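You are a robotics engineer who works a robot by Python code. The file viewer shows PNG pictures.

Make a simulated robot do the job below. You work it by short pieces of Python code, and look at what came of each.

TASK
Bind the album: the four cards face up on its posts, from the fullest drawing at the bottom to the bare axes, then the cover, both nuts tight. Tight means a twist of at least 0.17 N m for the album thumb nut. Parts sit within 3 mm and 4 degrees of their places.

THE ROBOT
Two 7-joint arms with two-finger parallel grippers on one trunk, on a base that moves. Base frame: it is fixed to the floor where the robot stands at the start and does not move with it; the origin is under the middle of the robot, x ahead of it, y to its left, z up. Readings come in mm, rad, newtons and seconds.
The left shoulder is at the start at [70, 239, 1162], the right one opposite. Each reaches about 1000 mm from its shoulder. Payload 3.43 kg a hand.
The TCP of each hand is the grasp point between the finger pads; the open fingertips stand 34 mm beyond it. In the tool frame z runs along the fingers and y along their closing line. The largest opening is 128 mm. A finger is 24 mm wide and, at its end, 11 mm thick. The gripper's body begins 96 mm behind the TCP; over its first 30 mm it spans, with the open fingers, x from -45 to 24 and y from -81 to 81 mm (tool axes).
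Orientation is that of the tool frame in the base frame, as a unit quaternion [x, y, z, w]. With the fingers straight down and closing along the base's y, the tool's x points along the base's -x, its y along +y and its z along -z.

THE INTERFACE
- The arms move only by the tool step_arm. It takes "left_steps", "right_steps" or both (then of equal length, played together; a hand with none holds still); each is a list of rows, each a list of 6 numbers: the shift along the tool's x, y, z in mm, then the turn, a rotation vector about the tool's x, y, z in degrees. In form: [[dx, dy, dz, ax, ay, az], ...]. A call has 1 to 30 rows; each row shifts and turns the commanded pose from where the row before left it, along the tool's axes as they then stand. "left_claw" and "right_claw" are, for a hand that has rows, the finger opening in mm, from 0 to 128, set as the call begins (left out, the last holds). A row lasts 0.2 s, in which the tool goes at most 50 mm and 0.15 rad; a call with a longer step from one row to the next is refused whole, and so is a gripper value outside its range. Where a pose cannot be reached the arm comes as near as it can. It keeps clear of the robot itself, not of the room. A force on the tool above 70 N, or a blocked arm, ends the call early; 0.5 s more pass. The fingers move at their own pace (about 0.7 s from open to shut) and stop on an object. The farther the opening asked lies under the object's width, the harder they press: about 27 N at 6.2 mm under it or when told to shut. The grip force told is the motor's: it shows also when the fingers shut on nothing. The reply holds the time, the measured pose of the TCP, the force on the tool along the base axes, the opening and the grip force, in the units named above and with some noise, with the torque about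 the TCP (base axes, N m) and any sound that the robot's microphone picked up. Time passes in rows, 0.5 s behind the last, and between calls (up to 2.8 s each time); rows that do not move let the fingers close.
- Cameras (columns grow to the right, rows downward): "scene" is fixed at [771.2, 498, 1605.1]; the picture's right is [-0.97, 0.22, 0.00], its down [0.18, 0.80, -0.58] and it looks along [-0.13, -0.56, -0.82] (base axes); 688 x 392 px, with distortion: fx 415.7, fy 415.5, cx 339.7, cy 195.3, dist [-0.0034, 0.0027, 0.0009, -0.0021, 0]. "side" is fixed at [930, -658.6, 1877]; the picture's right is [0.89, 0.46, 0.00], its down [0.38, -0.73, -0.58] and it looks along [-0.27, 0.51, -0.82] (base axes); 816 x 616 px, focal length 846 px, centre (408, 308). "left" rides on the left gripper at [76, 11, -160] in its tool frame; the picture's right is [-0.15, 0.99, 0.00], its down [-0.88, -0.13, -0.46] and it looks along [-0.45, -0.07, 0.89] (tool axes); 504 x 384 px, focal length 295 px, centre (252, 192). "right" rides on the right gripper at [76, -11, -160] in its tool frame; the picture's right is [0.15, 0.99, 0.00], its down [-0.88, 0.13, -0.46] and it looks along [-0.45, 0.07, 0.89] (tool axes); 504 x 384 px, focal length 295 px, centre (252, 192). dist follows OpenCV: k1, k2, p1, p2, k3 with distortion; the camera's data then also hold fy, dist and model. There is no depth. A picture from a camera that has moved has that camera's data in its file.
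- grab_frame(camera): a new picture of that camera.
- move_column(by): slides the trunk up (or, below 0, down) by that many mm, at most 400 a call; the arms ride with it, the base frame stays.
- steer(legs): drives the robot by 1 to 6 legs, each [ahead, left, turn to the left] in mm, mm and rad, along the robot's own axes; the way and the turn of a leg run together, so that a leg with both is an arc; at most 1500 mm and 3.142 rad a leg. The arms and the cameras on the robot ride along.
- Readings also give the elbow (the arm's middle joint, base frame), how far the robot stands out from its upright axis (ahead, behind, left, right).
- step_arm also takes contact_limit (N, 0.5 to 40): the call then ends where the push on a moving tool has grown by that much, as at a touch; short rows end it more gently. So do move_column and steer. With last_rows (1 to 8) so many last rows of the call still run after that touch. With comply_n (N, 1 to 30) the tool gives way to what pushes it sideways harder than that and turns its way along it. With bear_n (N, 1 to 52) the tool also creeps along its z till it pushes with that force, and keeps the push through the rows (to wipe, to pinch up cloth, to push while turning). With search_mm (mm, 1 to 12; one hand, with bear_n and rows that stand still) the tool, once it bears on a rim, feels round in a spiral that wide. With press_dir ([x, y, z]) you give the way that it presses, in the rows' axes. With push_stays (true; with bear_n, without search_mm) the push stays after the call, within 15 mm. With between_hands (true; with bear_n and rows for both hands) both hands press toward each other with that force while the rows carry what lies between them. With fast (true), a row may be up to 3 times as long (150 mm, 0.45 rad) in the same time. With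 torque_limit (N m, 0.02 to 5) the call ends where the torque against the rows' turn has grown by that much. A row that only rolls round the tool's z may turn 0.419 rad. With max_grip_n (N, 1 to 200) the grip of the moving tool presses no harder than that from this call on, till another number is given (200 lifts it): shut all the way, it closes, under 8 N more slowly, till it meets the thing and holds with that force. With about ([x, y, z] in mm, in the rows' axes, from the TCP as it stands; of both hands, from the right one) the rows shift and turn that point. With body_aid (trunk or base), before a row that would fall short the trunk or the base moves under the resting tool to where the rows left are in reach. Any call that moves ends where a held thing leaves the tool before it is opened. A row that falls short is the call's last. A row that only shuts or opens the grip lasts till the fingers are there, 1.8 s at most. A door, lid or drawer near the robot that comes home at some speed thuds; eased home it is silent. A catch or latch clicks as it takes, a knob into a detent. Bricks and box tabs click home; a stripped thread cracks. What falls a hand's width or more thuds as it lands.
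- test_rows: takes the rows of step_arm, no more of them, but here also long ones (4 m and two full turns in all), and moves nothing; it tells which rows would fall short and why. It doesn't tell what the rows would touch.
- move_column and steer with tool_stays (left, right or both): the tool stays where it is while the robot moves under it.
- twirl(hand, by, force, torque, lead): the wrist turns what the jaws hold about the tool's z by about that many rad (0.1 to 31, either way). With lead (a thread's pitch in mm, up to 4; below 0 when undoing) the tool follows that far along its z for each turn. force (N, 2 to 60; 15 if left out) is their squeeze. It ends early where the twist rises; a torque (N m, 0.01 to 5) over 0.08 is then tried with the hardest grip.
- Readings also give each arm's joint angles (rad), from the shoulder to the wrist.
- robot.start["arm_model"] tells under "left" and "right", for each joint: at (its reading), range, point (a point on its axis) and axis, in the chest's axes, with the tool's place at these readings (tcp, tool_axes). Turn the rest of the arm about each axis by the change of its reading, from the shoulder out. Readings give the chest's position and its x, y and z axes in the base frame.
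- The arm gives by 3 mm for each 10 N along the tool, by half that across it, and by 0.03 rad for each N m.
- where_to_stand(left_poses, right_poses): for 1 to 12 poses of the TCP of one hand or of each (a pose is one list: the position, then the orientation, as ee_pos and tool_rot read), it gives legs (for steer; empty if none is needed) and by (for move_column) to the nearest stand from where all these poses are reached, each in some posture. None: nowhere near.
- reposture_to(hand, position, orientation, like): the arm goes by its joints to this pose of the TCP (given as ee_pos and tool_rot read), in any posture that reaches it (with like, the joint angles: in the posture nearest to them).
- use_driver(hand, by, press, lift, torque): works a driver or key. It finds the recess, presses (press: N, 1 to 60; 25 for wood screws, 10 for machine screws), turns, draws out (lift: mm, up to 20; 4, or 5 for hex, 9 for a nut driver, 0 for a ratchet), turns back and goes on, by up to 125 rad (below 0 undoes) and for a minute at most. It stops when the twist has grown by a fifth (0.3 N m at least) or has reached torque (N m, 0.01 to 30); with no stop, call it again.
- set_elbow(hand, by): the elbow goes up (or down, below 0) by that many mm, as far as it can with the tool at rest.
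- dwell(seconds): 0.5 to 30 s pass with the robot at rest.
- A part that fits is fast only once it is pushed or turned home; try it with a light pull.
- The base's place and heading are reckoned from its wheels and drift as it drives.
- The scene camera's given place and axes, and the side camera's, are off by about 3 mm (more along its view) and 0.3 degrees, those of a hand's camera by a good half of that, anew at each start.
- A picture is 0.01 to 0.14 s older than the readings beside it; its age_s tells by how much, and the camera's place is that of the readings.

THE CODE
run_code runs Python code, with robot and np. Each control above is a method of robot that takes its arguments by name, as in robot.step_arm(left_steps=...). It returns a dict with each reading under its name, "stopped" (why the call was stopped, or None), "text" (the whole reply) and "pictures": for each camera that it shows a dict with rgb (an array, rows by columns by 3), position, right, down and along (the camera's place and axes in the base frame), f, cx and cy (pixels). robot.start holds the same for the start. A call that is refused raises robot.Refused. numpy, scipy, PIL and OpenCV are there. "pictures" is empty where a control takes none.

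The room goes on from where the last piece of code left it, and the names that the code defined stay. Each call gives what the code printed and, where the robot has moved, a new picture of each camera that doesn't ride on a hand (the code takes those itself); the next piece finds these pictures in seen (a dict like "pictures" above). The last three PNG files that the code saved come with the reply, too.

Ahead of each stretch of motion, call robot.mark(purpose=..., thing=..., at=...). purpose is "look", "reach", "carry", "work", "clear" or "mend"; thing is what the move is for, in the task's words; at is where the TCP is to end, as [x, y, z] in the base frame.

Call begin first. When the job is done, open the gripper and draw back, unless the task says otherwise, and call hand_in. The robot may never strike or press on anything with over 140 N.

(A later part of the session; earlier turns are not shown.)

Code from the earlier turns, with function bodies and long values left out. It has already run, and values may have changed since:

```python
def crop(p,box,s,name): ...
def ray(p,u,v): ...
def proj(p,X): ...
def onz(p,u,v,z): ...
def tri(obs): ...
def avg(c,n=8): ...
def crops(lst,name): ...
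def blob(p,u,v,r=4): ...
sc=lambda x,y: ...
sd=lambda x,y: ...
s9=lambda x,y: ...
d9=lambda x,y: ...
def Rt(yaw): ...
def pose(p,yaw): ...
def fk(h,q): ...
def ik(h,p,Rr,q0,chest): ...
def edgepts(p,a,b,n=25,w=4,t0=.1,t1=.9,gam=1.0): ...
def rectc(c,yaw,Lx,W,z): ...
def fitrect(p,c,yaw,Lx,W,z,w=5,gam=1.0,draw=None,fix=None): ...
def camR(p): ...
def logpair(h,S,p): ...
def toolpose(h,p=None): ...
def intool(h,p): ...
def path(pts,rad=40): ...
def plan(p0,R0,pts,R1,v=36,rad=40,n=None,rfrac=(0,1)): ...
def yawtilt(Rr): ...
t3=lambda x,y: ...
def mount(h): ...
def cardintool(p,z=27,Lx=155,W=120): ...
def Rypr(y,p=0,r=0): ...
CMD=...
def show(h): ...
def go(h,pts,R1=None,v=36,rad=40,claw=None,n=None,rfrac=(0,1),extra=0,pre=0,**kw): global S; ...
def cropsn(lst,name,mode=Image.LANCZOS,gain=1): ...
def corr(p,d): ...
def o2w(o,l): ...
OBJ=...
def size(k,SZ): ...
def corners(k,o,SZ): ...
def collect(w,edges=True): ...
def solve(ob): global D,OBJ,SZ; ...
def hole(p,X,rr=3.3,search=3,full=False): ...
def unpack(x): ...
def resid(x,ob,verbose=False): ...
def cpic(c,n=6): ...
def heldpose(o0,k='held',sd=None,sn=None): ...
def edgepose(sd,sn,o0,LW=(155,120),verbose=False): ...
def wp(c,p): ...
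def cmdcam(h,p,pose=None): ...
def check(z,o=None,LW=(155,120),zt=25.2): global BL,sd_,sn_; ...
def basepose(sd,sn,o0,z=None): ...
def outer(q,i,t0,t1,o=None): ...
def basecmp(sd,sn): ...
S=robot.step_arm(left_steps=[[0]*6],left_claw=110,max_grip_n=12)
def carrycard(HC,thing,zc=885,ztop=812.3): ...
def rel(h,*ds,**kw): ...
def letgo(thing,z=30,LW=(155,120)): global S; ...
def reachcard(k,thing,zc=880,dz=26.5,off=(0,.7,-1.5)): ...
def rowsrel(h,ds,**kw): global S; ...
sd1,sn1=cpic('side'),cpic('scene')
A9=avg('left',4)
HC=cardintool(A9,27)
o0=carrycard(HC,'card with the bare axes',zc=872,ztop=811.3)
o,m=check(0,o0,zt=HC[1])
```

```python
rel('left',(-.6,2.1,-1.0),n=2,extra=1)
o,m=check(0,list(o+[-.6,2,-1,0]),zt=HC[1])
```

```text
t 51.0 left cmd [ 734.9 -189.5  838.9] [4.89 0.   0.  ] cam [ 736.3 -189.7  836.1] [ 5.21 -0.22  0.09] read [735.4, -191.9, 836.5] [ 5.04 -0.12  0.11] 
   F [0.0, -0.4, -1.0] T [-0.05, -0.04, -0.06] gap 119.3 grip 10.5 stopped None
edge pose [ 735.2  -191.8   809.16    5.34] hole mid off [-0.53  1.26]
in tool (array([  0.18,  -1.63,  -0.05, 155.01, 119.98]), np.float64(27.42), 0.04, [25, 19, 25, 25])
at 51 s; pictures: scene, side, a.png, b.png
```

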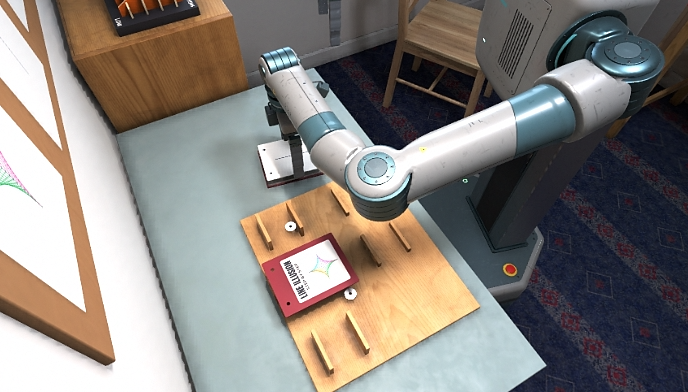

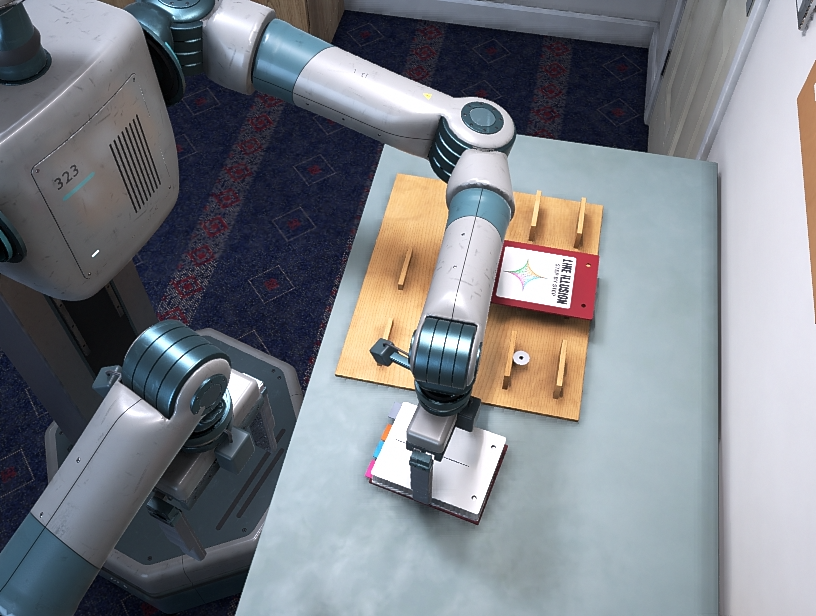

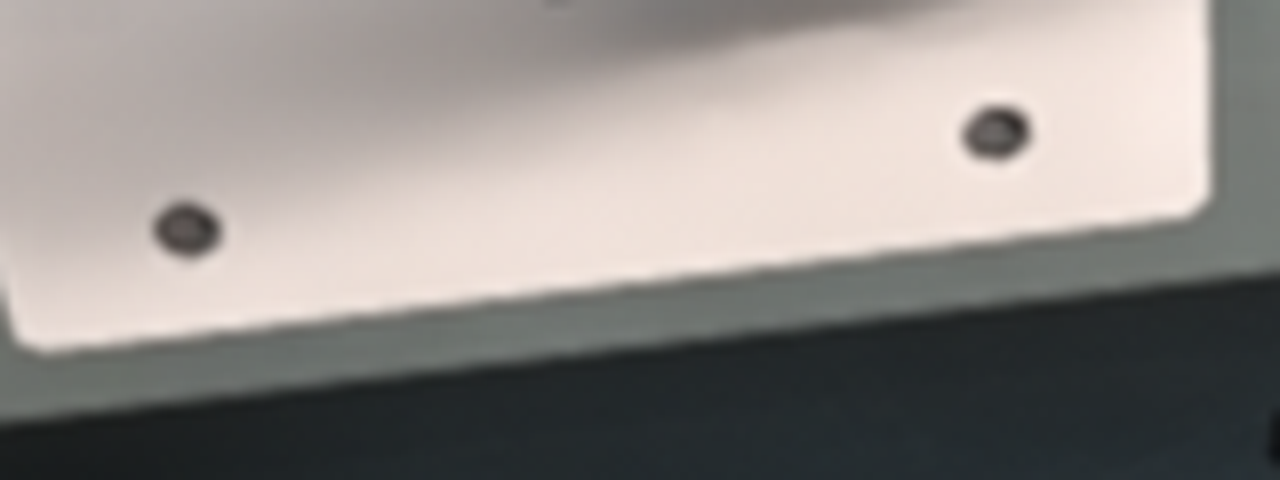

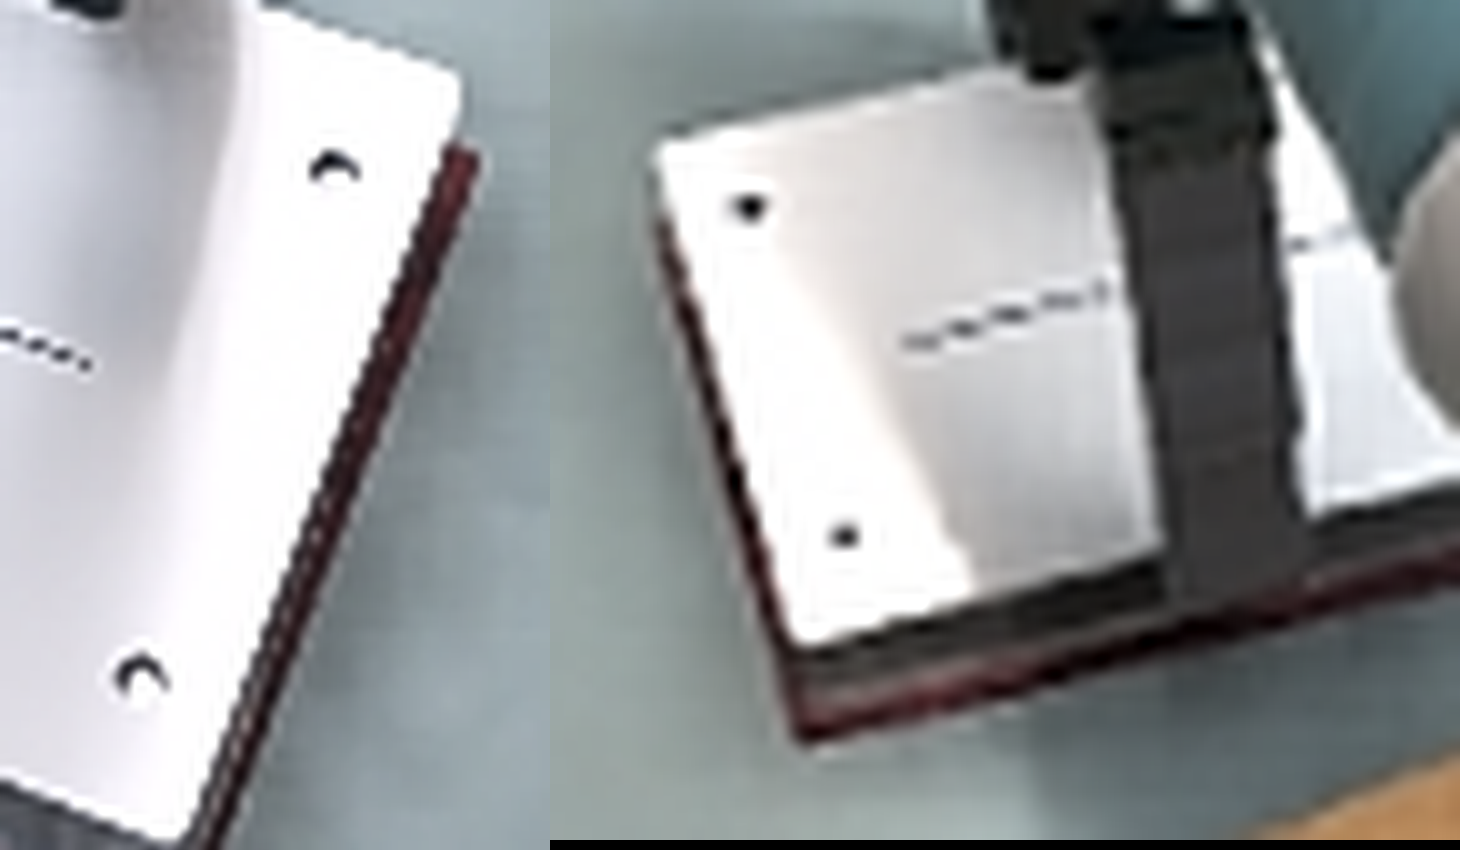

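```python
for i in range(2):
    S=robot.dwell(seconds=0.5)
    o,m=check(0,list(o),zt=HC[1]);print(S['t'])
```

```text
edge pose [ 735.49 -191.67  809.1     5.24] hole mid off [-0.23  1.27]
in tool (array([  0.16,  -1.64,  -0.04, 155.02, 119.98]), np.float64(27.44), 0.03, [25, 20, 25, 25])
51.5
edge pose [ 735.52 -191.66  809.12    5.25] hole mid off [-0.2  1.3]
in tool (array([  0.19,  -1.65,  -0.04, 155.03, 119.97]), np.float64(27.4), 0.04, [25, 21, 25, 25])
52.0
at 52 s; pictures: scene, side, a.png, b.png
```

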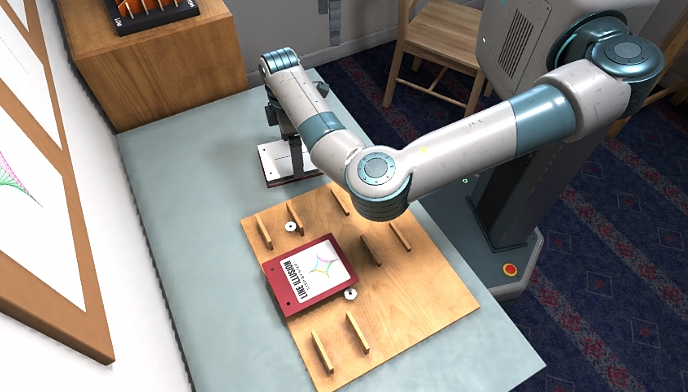

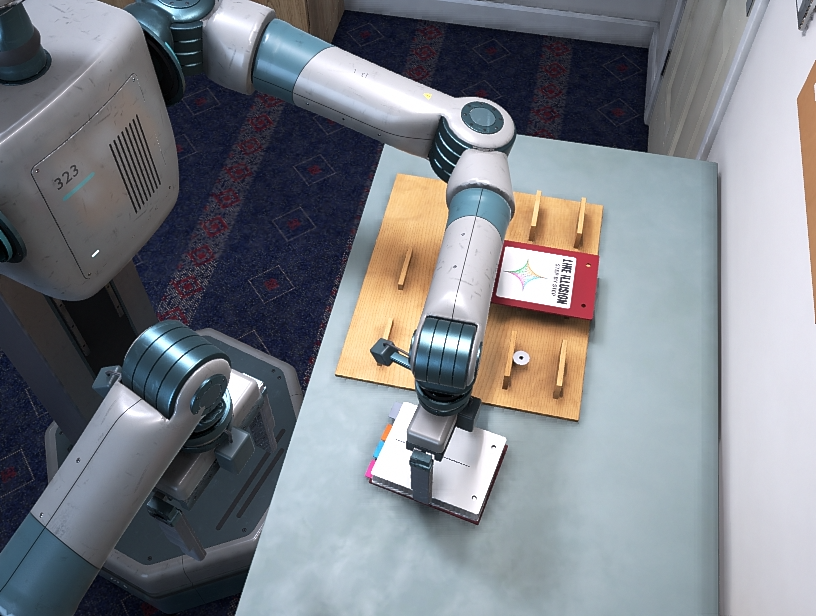

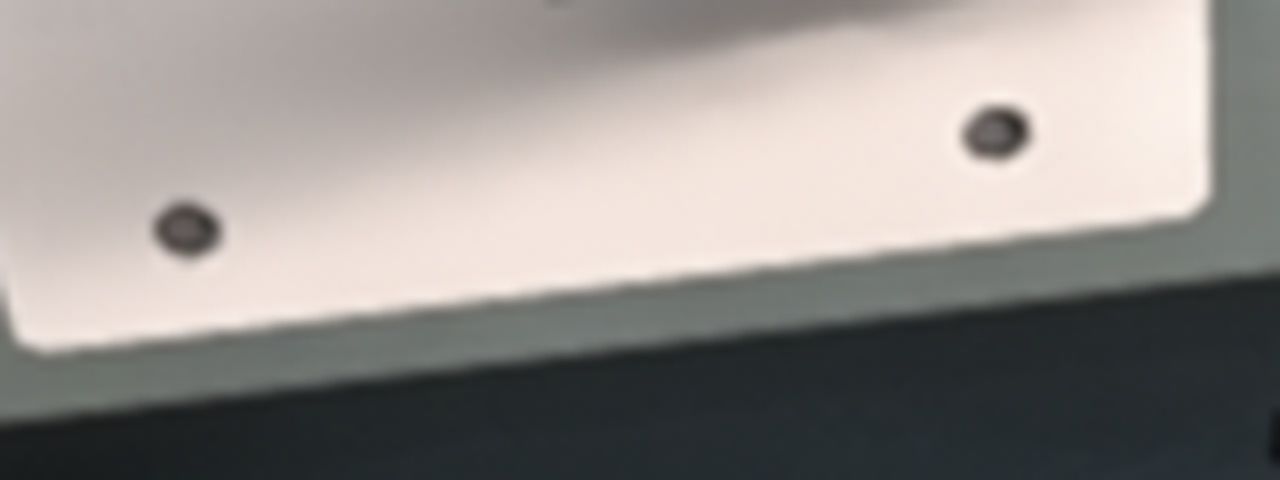

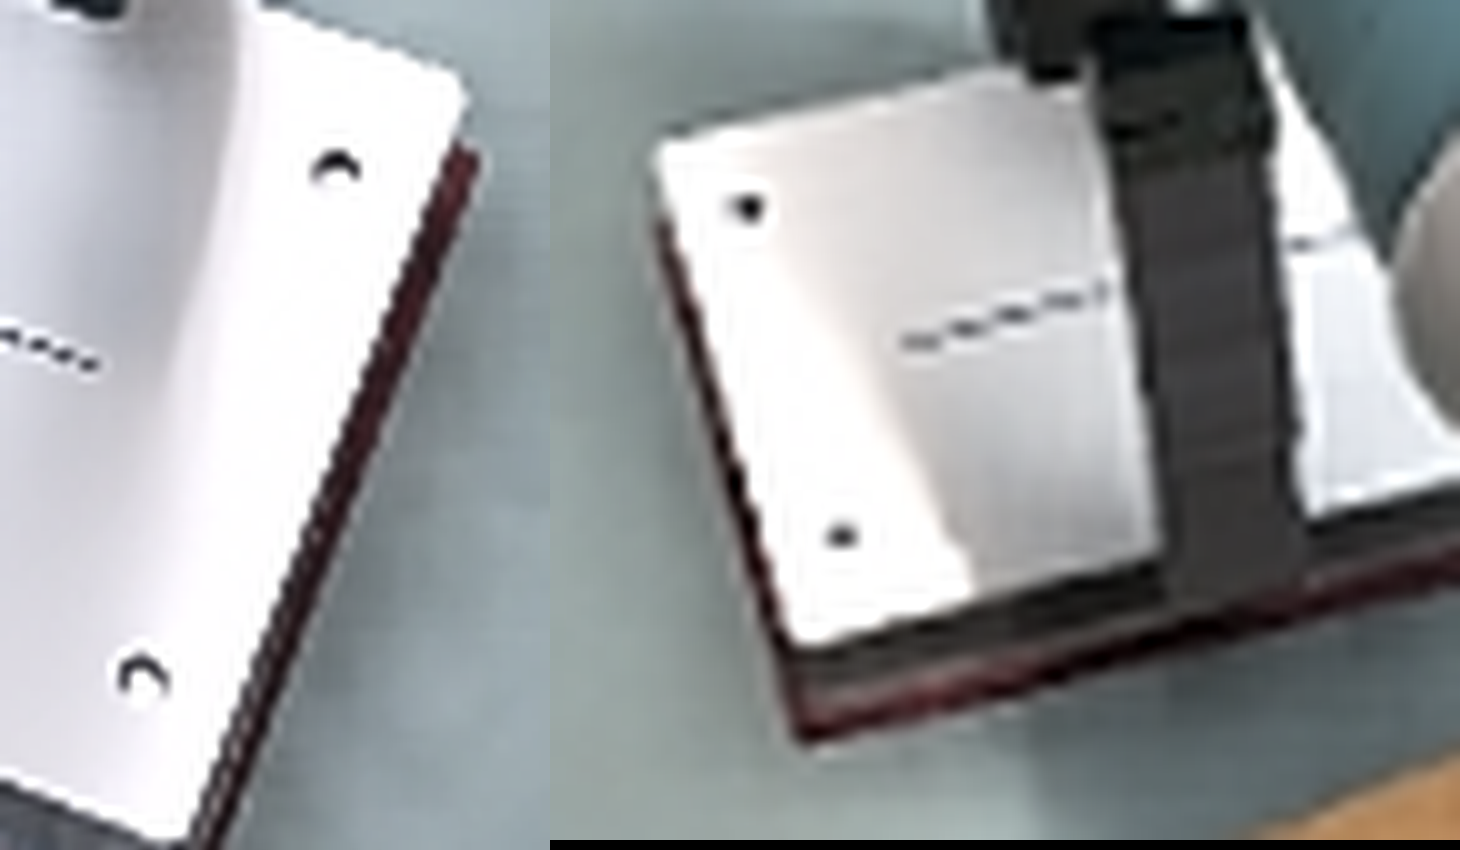

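```python
rel('left',(.25,-1.2,-.3),n=2,extra=1)
o,m=check(0,list(o+[.2,-1.2,-.3,0]),zt=HC[1])
```

```text
t 52.7 left cmd [ 735.2 -190.7  838.6] [4.89 0.   0.  ] cam [ 734.  -190.4  836.5] [5.17 0.03 0.26] read [735.6, -193.0, 836.4] [ 5.04 -0.12  0.22] 
   F [-0.2, -0.4, -0.4] T [0.0, 0.02, 0.03] gap 119.3 grip 10.7 stopped None
edge pose [ 736.05 -192.34  808.56    5.29] hole mid off [0.32 0.67]
in tool (array([  0.25,  -1.63,  -0.04, 155.05, 119.95]), np.float64(27.32), 0.05, [25, 22, 25, 25])
at 53 s; pictures: scene, side, a.png, b.png
```

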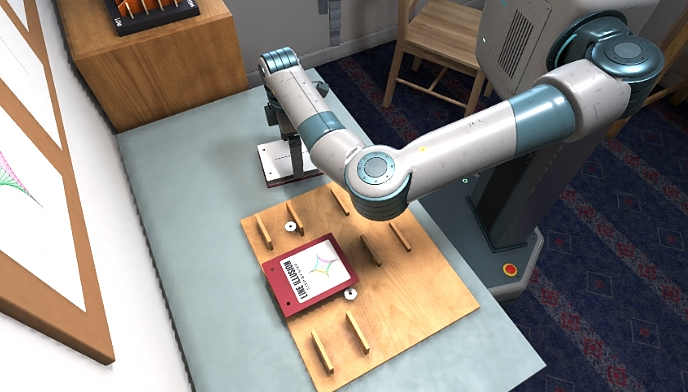

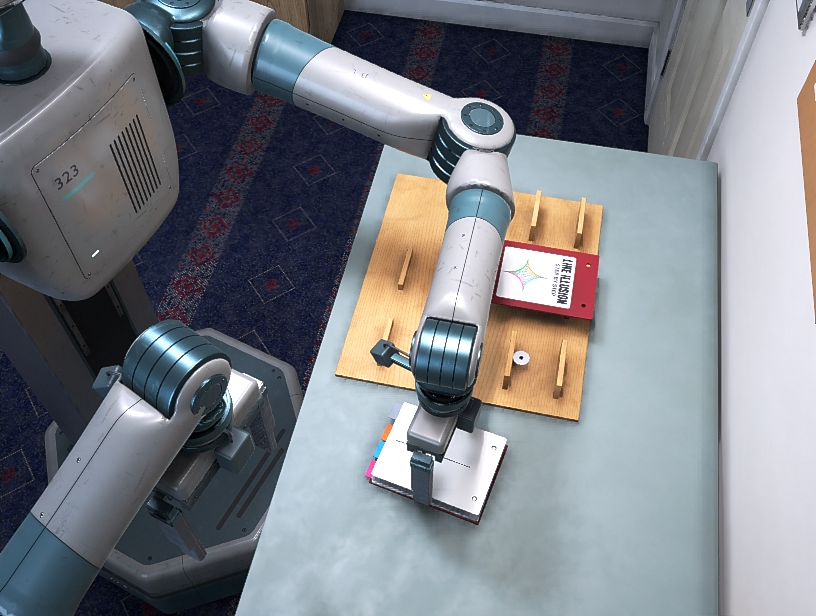

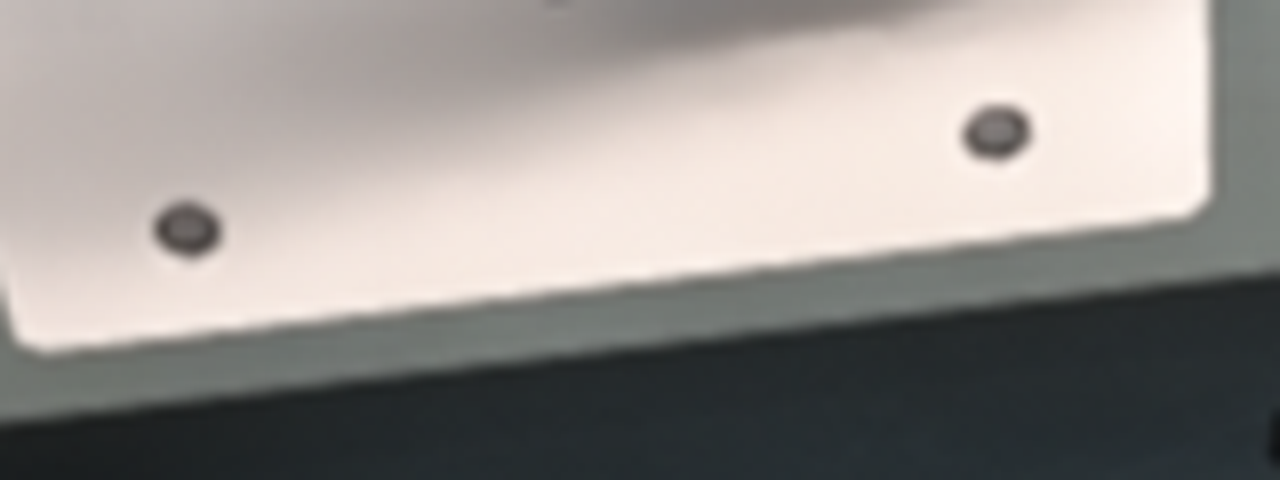

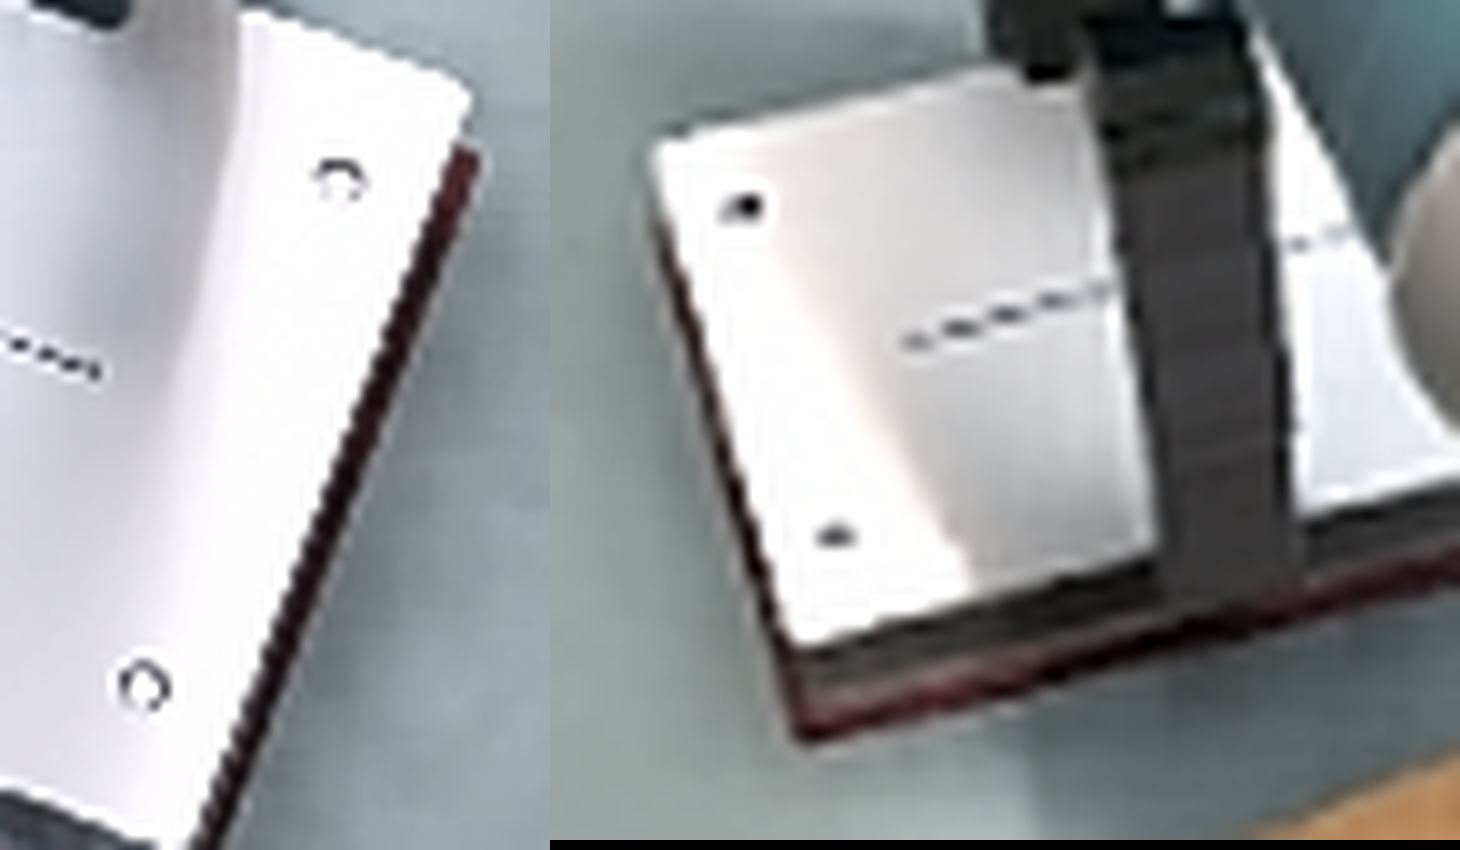

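```python
rowsrel('left',[(-.25,-.45,-.4),(0,0,-1),(0,0,-2),(0,0,-3),(0,0,-3),(0,0,-1.2)],contact_limit=3)
o,m=check(0,list(o+[-.25,-.45,-10.6,0]),zt=HC[1])
```

```text
t 54.2 left cmd [ 734.9 -191.1  828. ] [4.89 0.   0.  ] cam [ 736.  -191.4  827.6] [ 5.13 -0.11  0.23] read [736.8, -191.7, 826.7] [ 5.04 -0.12  0.22] 
   F [0.2, -0.7, -0.4] T [0.03, 0.0, -0.02] gap 119.3 grip 10.6 stopped None
edge pose [ 735.97 -191.8   799.94    5.1 ] hole mid off [0.26 0.99]
in tool (array([  0.3 ,  -1.66,   0.01, 155.14, 119.86]), np.float64(27.33), 0.06, [25, 23, 25, 25])
at 54 s; pictures: scene, side, a.png, b.png
```

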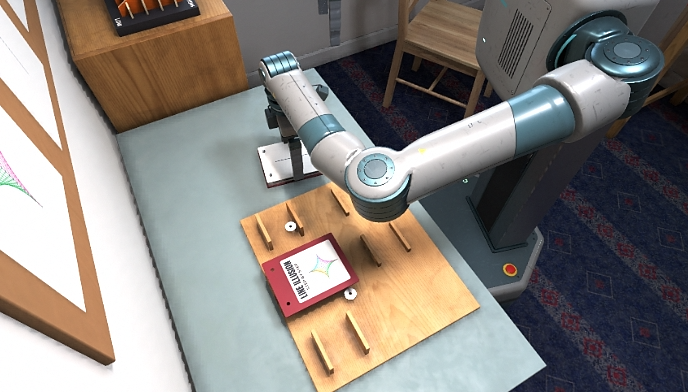

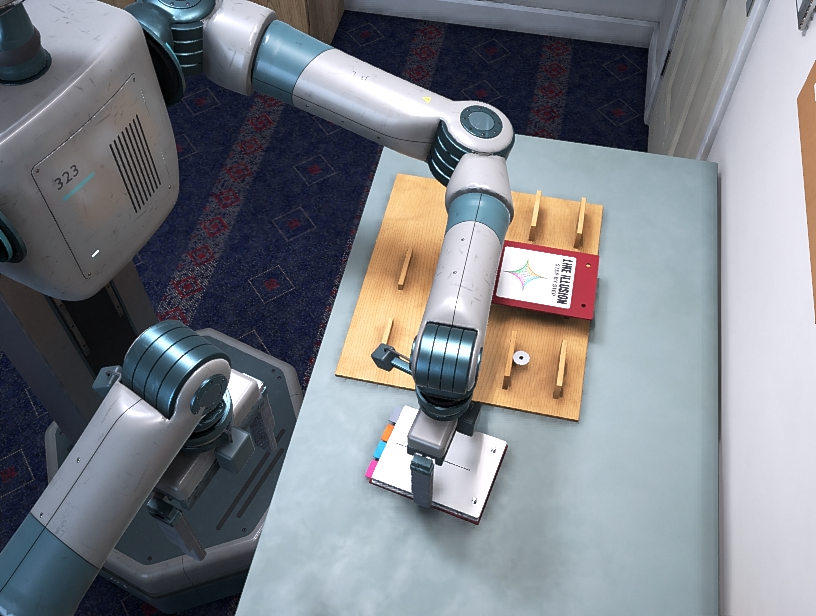

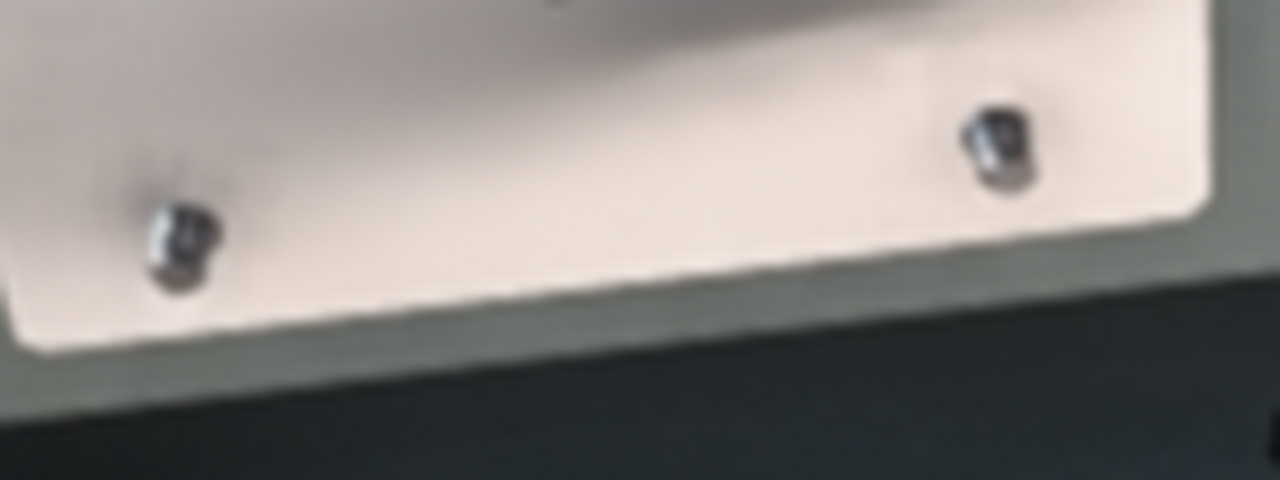

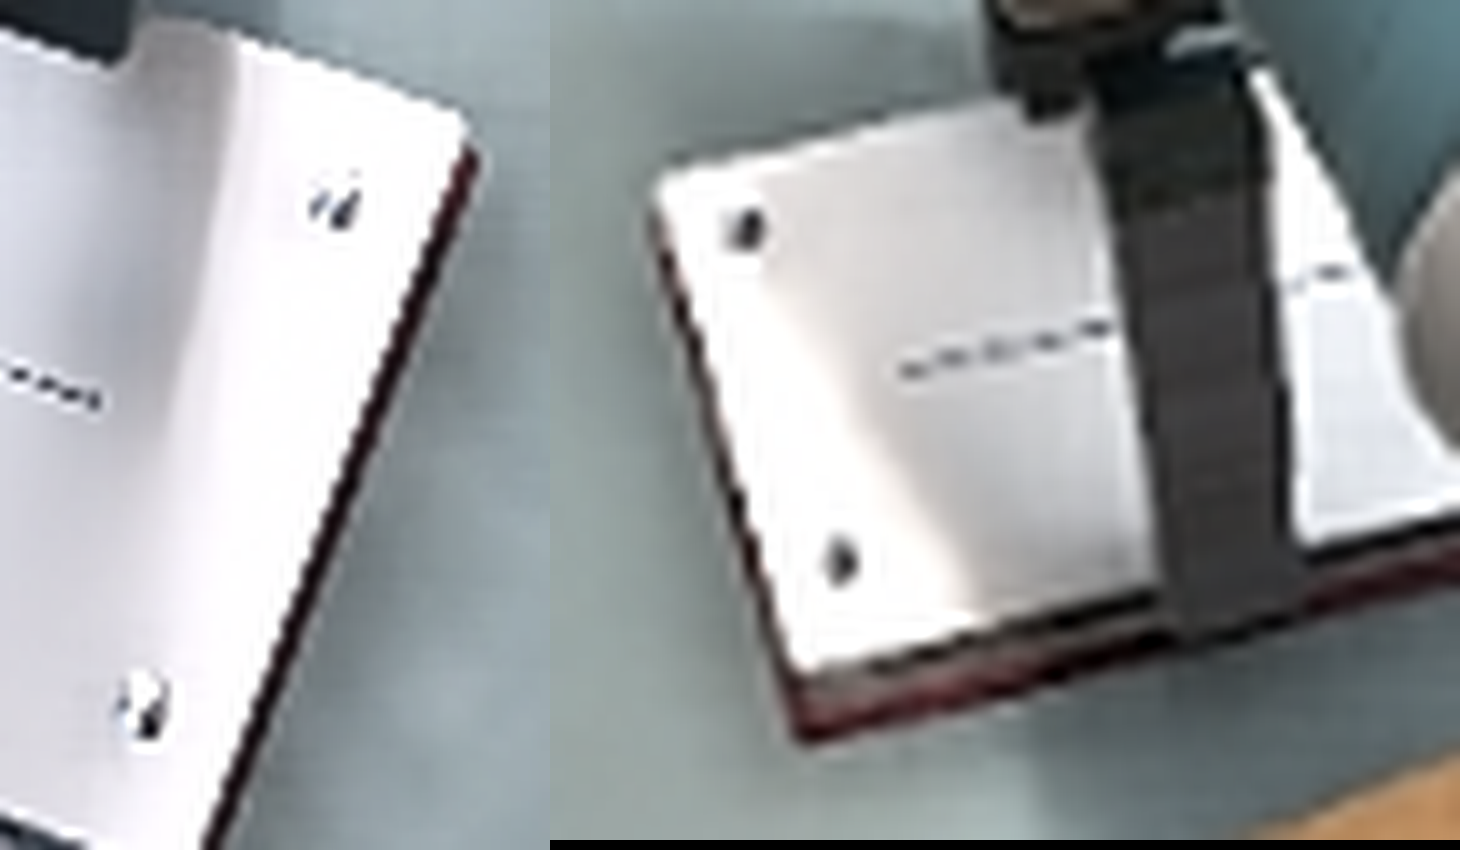

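```python
C4=letgo('card with the bare axes',32)
o=OBJ['cover'];Rg=Rt(o[3]-.12);tg=o[:3]+[0,0,38]-Rg.apply([0,-1.72,0])-[0,.5,-.5];p=CMD['left'][0]
robot.mark(purpose='reach',thing='cover',at=(tg-[0,0,11]).tolist())
go('left',[(p[0],p[1],888),(tg[0],tg[1],890),tg],Rg,rad=22,rfrac=(.1,.8),extra=2)
A10=avg('left',8);crop(A10,(0,0,504,300),3,'a.png')
def coverintool(p,z):
    T=intool('left',p);t=T['position']
    hs=[hole(T,[-65,y,z],search=5) for y in(-41.7,38.3)]
    X=[onz(T,*h,z) for h in hs];z=t[2]+(z-t[2])*80/np.linalg.norm(X[0]-X[1]);X=[onz(T,*h,z) for h in hs]
    print('holes',np.round(X,2));return X
X=coverintool(A10,38)
print(cardintool(A10,38,161,126))
print(fitrect(intool('left',A10),(0,-1.7),0,161,126,X[0][2],w=4,gam=2.2,draw='b.png'))
sd1,sn1=cpic('side'),cpic('scene');basecmp(sd1,sn1)
```

```text
t 54.8 left cmd [ 734.9 -191.1  828. ] [4.89 0.   0.  ] cam [ 738.4 -190.   826.5] [ 4.6  -0.12  0.24] read [737.1, -191.2, 826.5] [ 4.59 -0.01  0.23] 
   F [-0.1, -0.6, -0.1] T [-0.02, -0.01, 0.0] gap 128.3 grip 0.0 stopped None
   ['left_mean force: [0.2, 0.14, -0.01]', 'right_mean force: [-0.2, 0.04, 0.25]']
laid (array([  0.58,  -2.19,  -0.39, 155.5 , 119.5 ]), np.float64(30.87), 0.11, [25, 25, 25, 25])
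t 59.2 left cmd [750.5 143.4 870.7] [15.02  0.    0.  ] cam [750.9 141.7 867.2] [14.87 -0.35  0.1 ] read [751.0, 142.8, 867.9] [14.82 -0.45 -0.06] 
   F [0.3, 0.8, -0.6] T [0.0, 0.01, 0.01] gap 128.3 grip 0.1 stopped None
   ['left_mean force: [0.02, -0.23, -0.19]', 'right_mean force: [-0.1, 0.01, -0.14]']
holes [[-64.83 -40.98  36.96]
 [-64.42  39.02  36.96]]
(array([  0.2 ,  -1.15,  -0.2 , 160.76, 126.24]), np.float64(35.44), 0.06, [25, 25, 25, 25])
(array([ -0.38,  -1.24,  -0.2 , 162.01, 127.22]), 0.06, [25, 25, 25, 25])
side 0 [(0.48, 0.24), (0.36, 0.73)]
side 1 [(0.15, None), (0.19, None)]
side 2 [(0.13, None), (0.15, None)]
side 3 [(0.86, 0.5), (0.76, 1.3)]
scene 0 [(0.32, 0.37), (0.11, 0.81)]
scene 1 [(2.69, None), (2.88, None)]
at 59 s; pictures: scene, side, c.png, a.png, b.png
```

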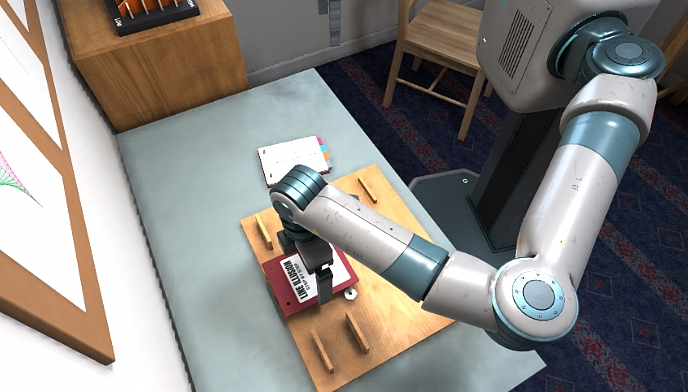

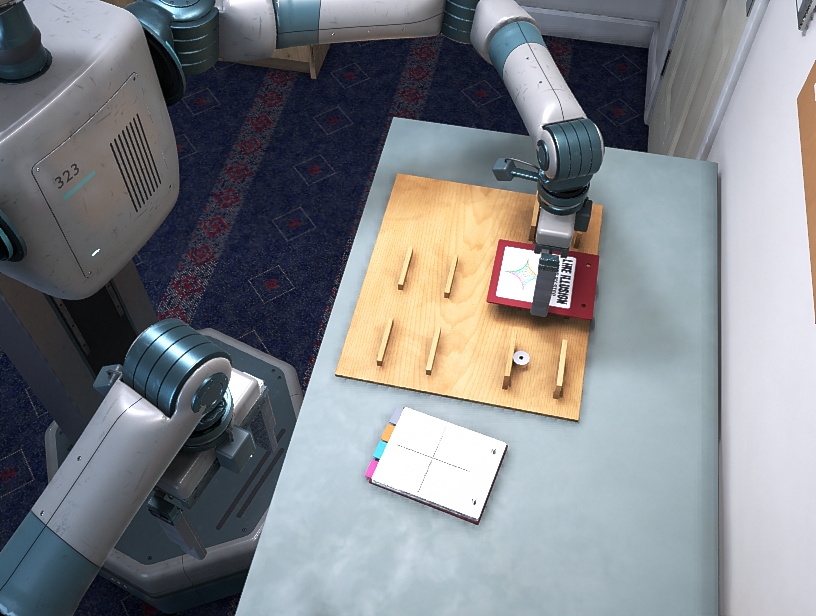

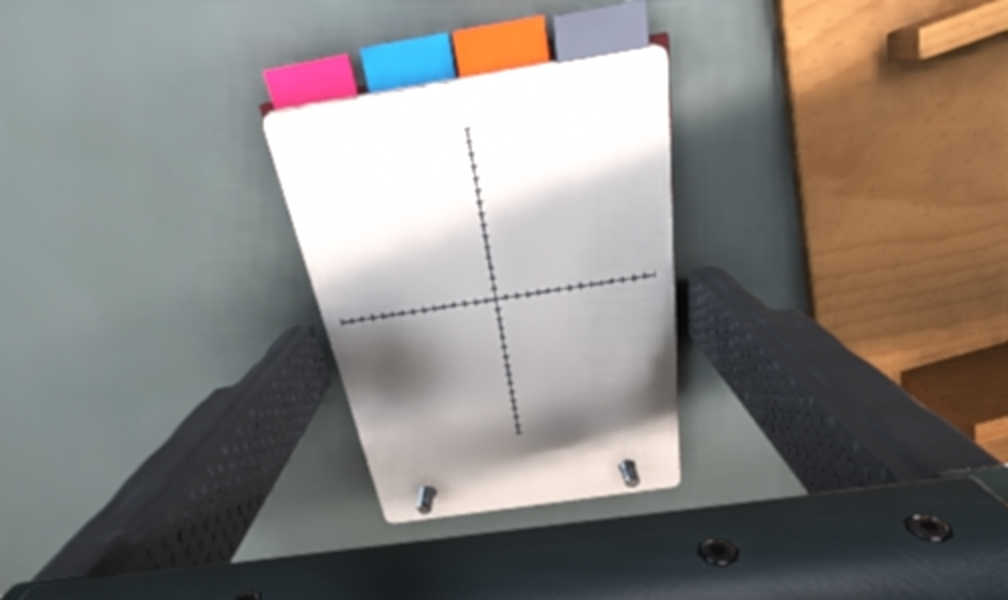

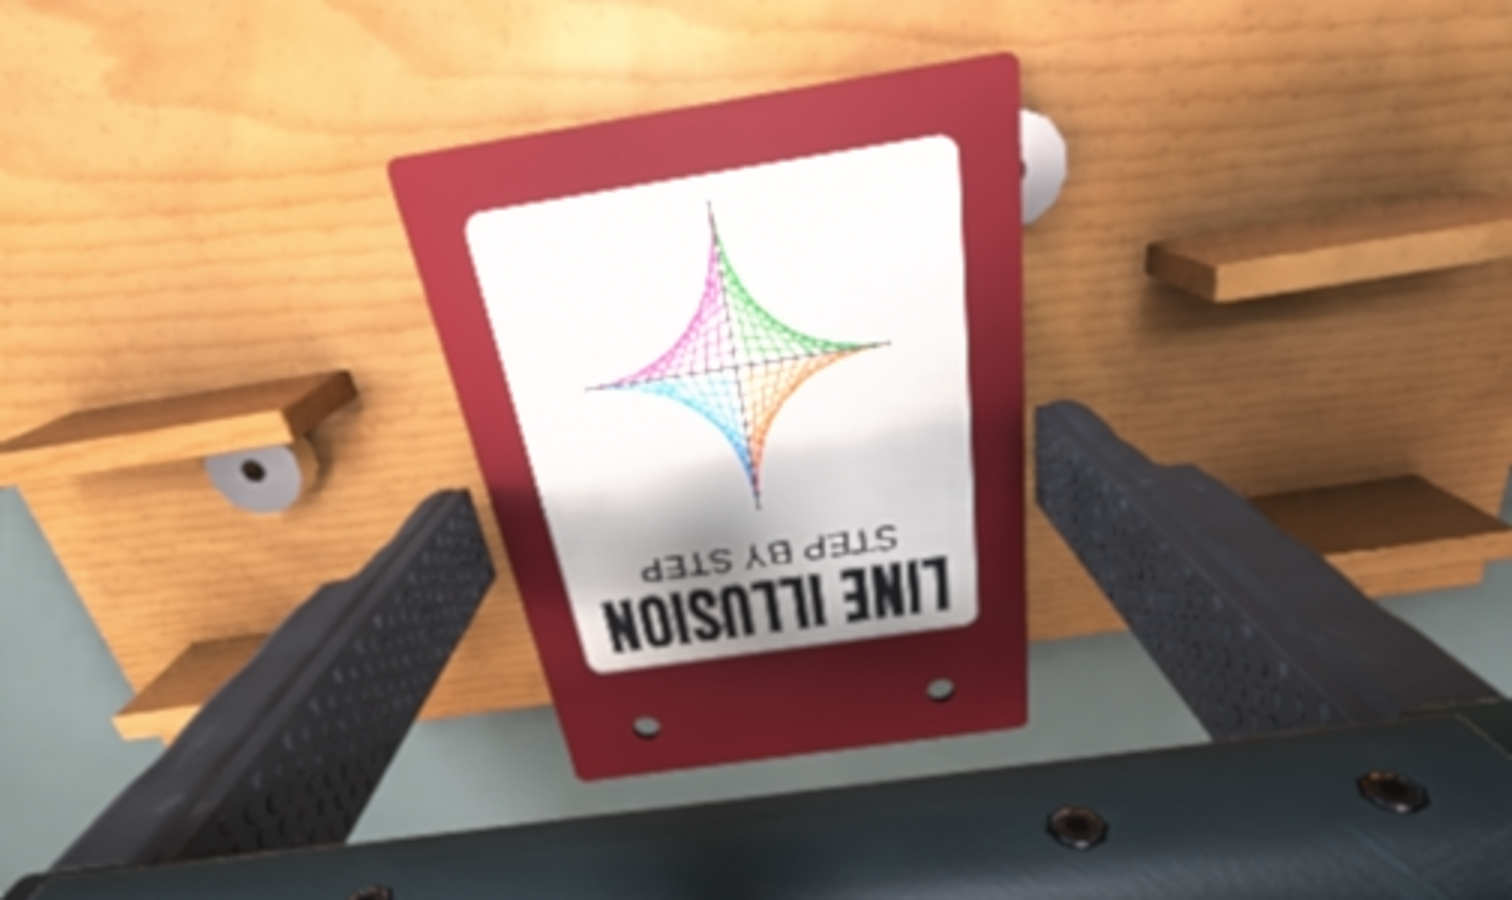

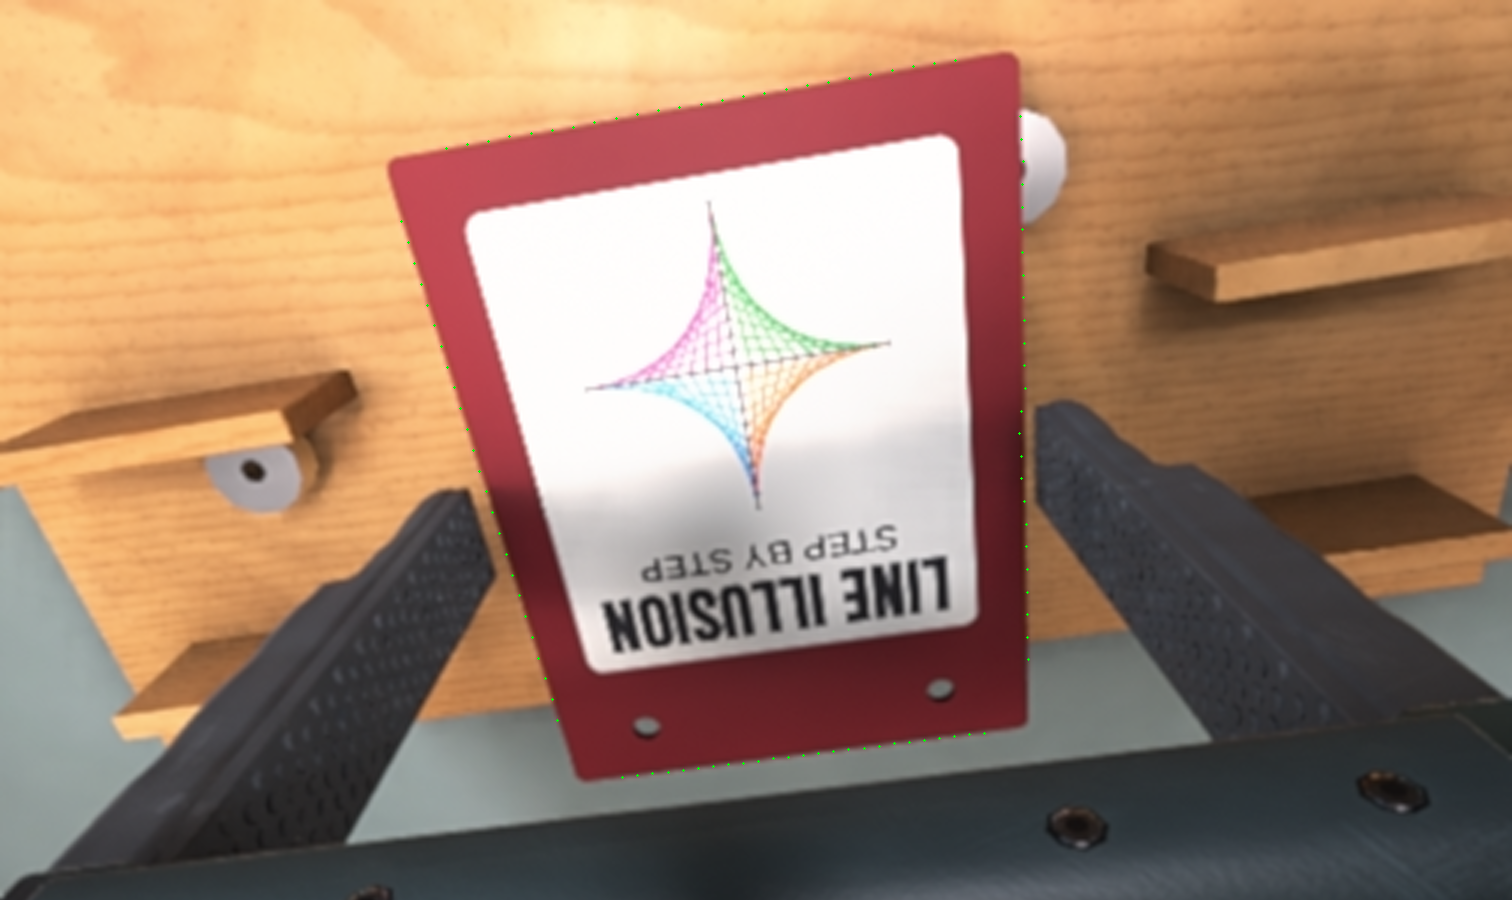

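```python
cropsn([(sd1,(360,400,520,530),6),(sn1,(250,130,340,195),7)],'b.png')
CMD['left']=(np.array([751,143.2,867.7]),Rypr(14.92,-.33,.03))
Rg=Rt(15.12)
go('left',[CMD['left'][0]+Rg.apply([0,.57,2.2])],Rg,n=2,extra=1)
A11=avg('left',6);print(cardintool(A11,33,161,126));crop(A11,(0,0,504,300),2,'a.png')
```

```text
t 60.2 left cmd [750.9 143.8 865.5] [15.12  0.    0.  ] cam [750.  144.1 866.2] [15.42  0.25 -0.17] read [751.0, 143.7, 867.0] [15.51  0.37 -0.18] 
   F [-0.5, 0.8, 0.5] T [0.01, -0.02, 0.01] gap 128.3 grip 0.0 stopped None
(array([  0.36,  -1.82,   0.34, 161.13, 125.87]), np.float64(33.93), 0.06, [25, 25, 25, 25])
at 60 s; pictures: scene, side, b.png, a.png
```

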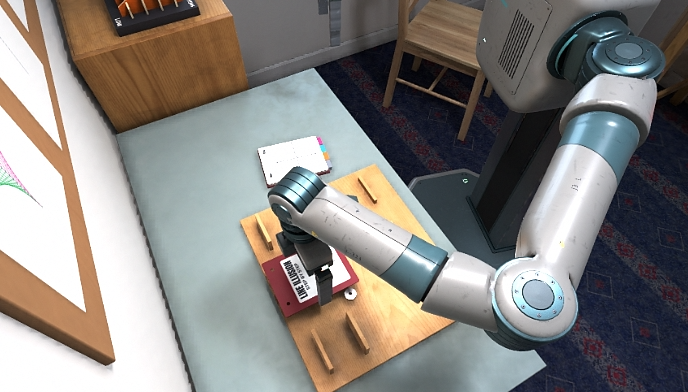

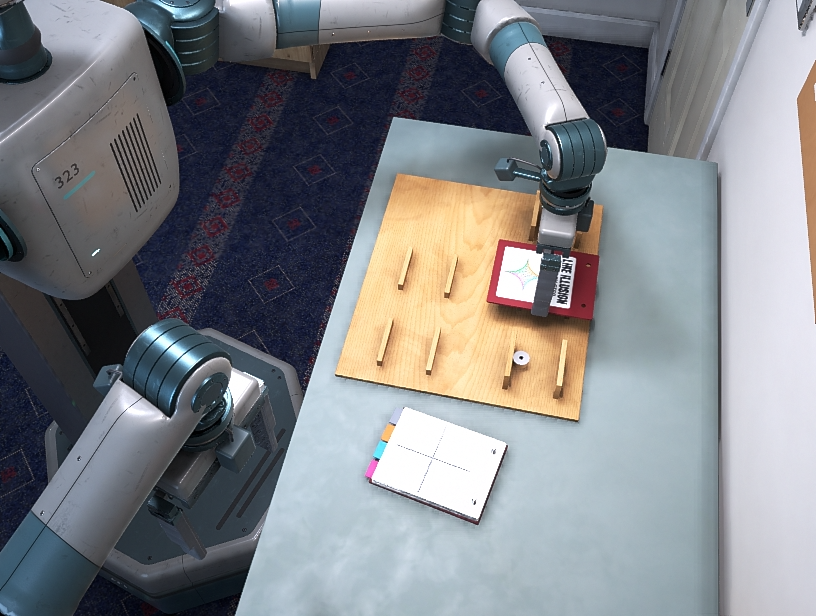

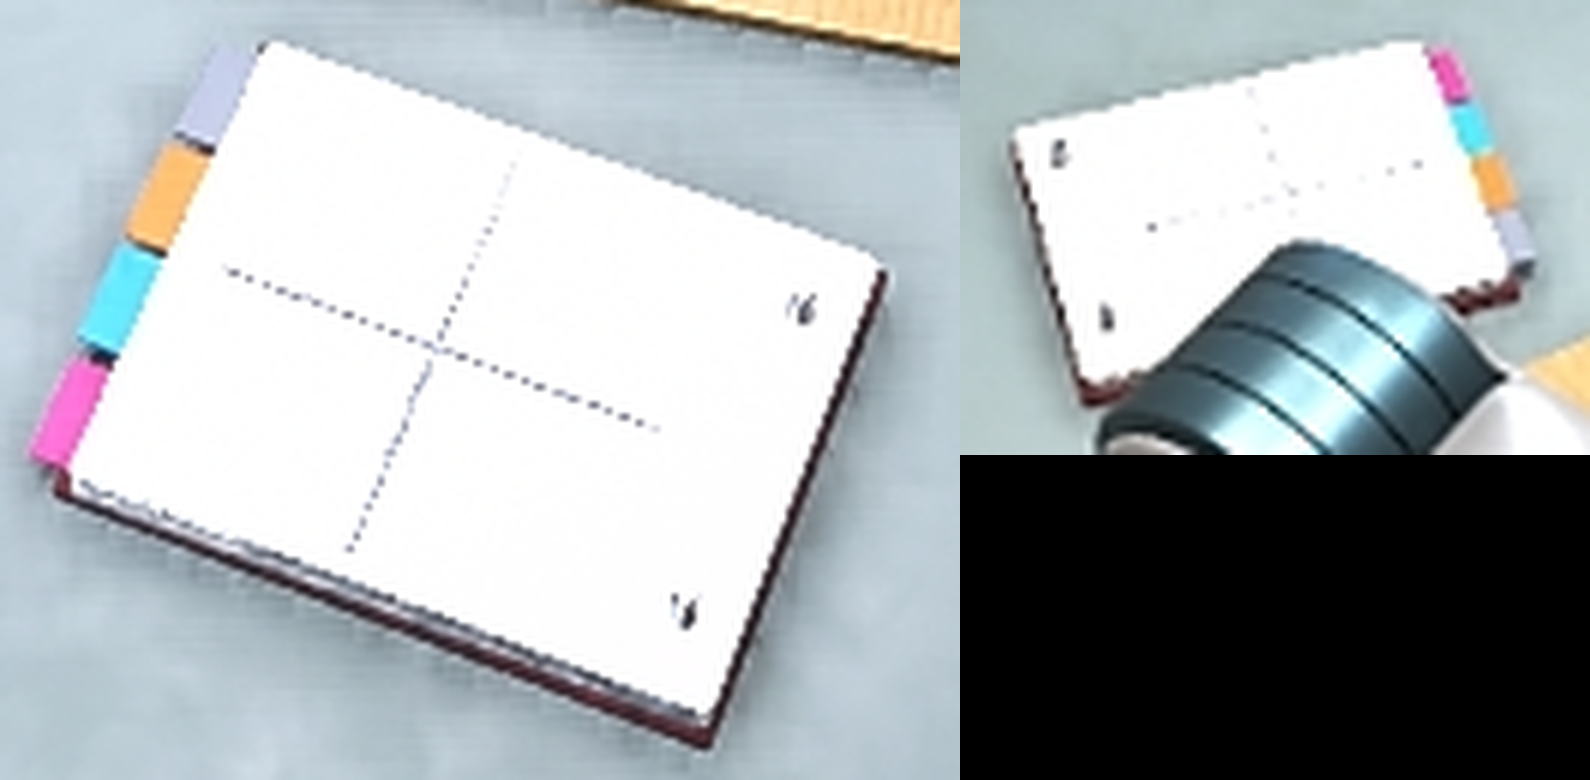

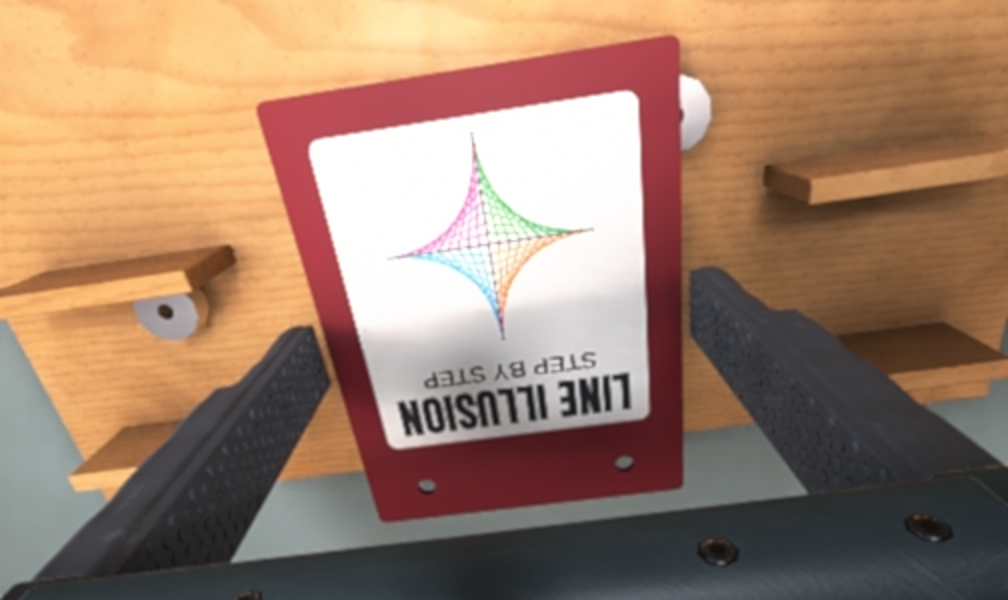

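```python
CMD['left']=(CMD['left'][0]+[0,0,.7],Rypr(15.35,.22,-.1))
rel('left',(0,0,-6.8),R1=Rt(15.12),n=4,contact_limit=2.5)
A12=avg('left',6);print(cardintool(A12,27,161,126));crop(A12,(0,0,504,300),3,'a.png')
```

```text
t 61.4 left cmd [750.9 143.8 859.4] [15.12  0.    0.  ] cam [751.2 145.  861.4] [15.02  0.37 -0.2 ] read [750.8, 144.1, 860.2] [14.93  0.36 -0.07] 
   F [-0.5, 0.0, -0.2] T [0.03, 0.02, -0.01] gap 128.3 grip 0.1 stopped None
(array([ -1.01,  -2.35,  -0.12, 163.91, 123.09]), np.float64(24.38), 0.08, [25, 22, 25, 21])
at 61 s; pictures: scene, side, a.png
```

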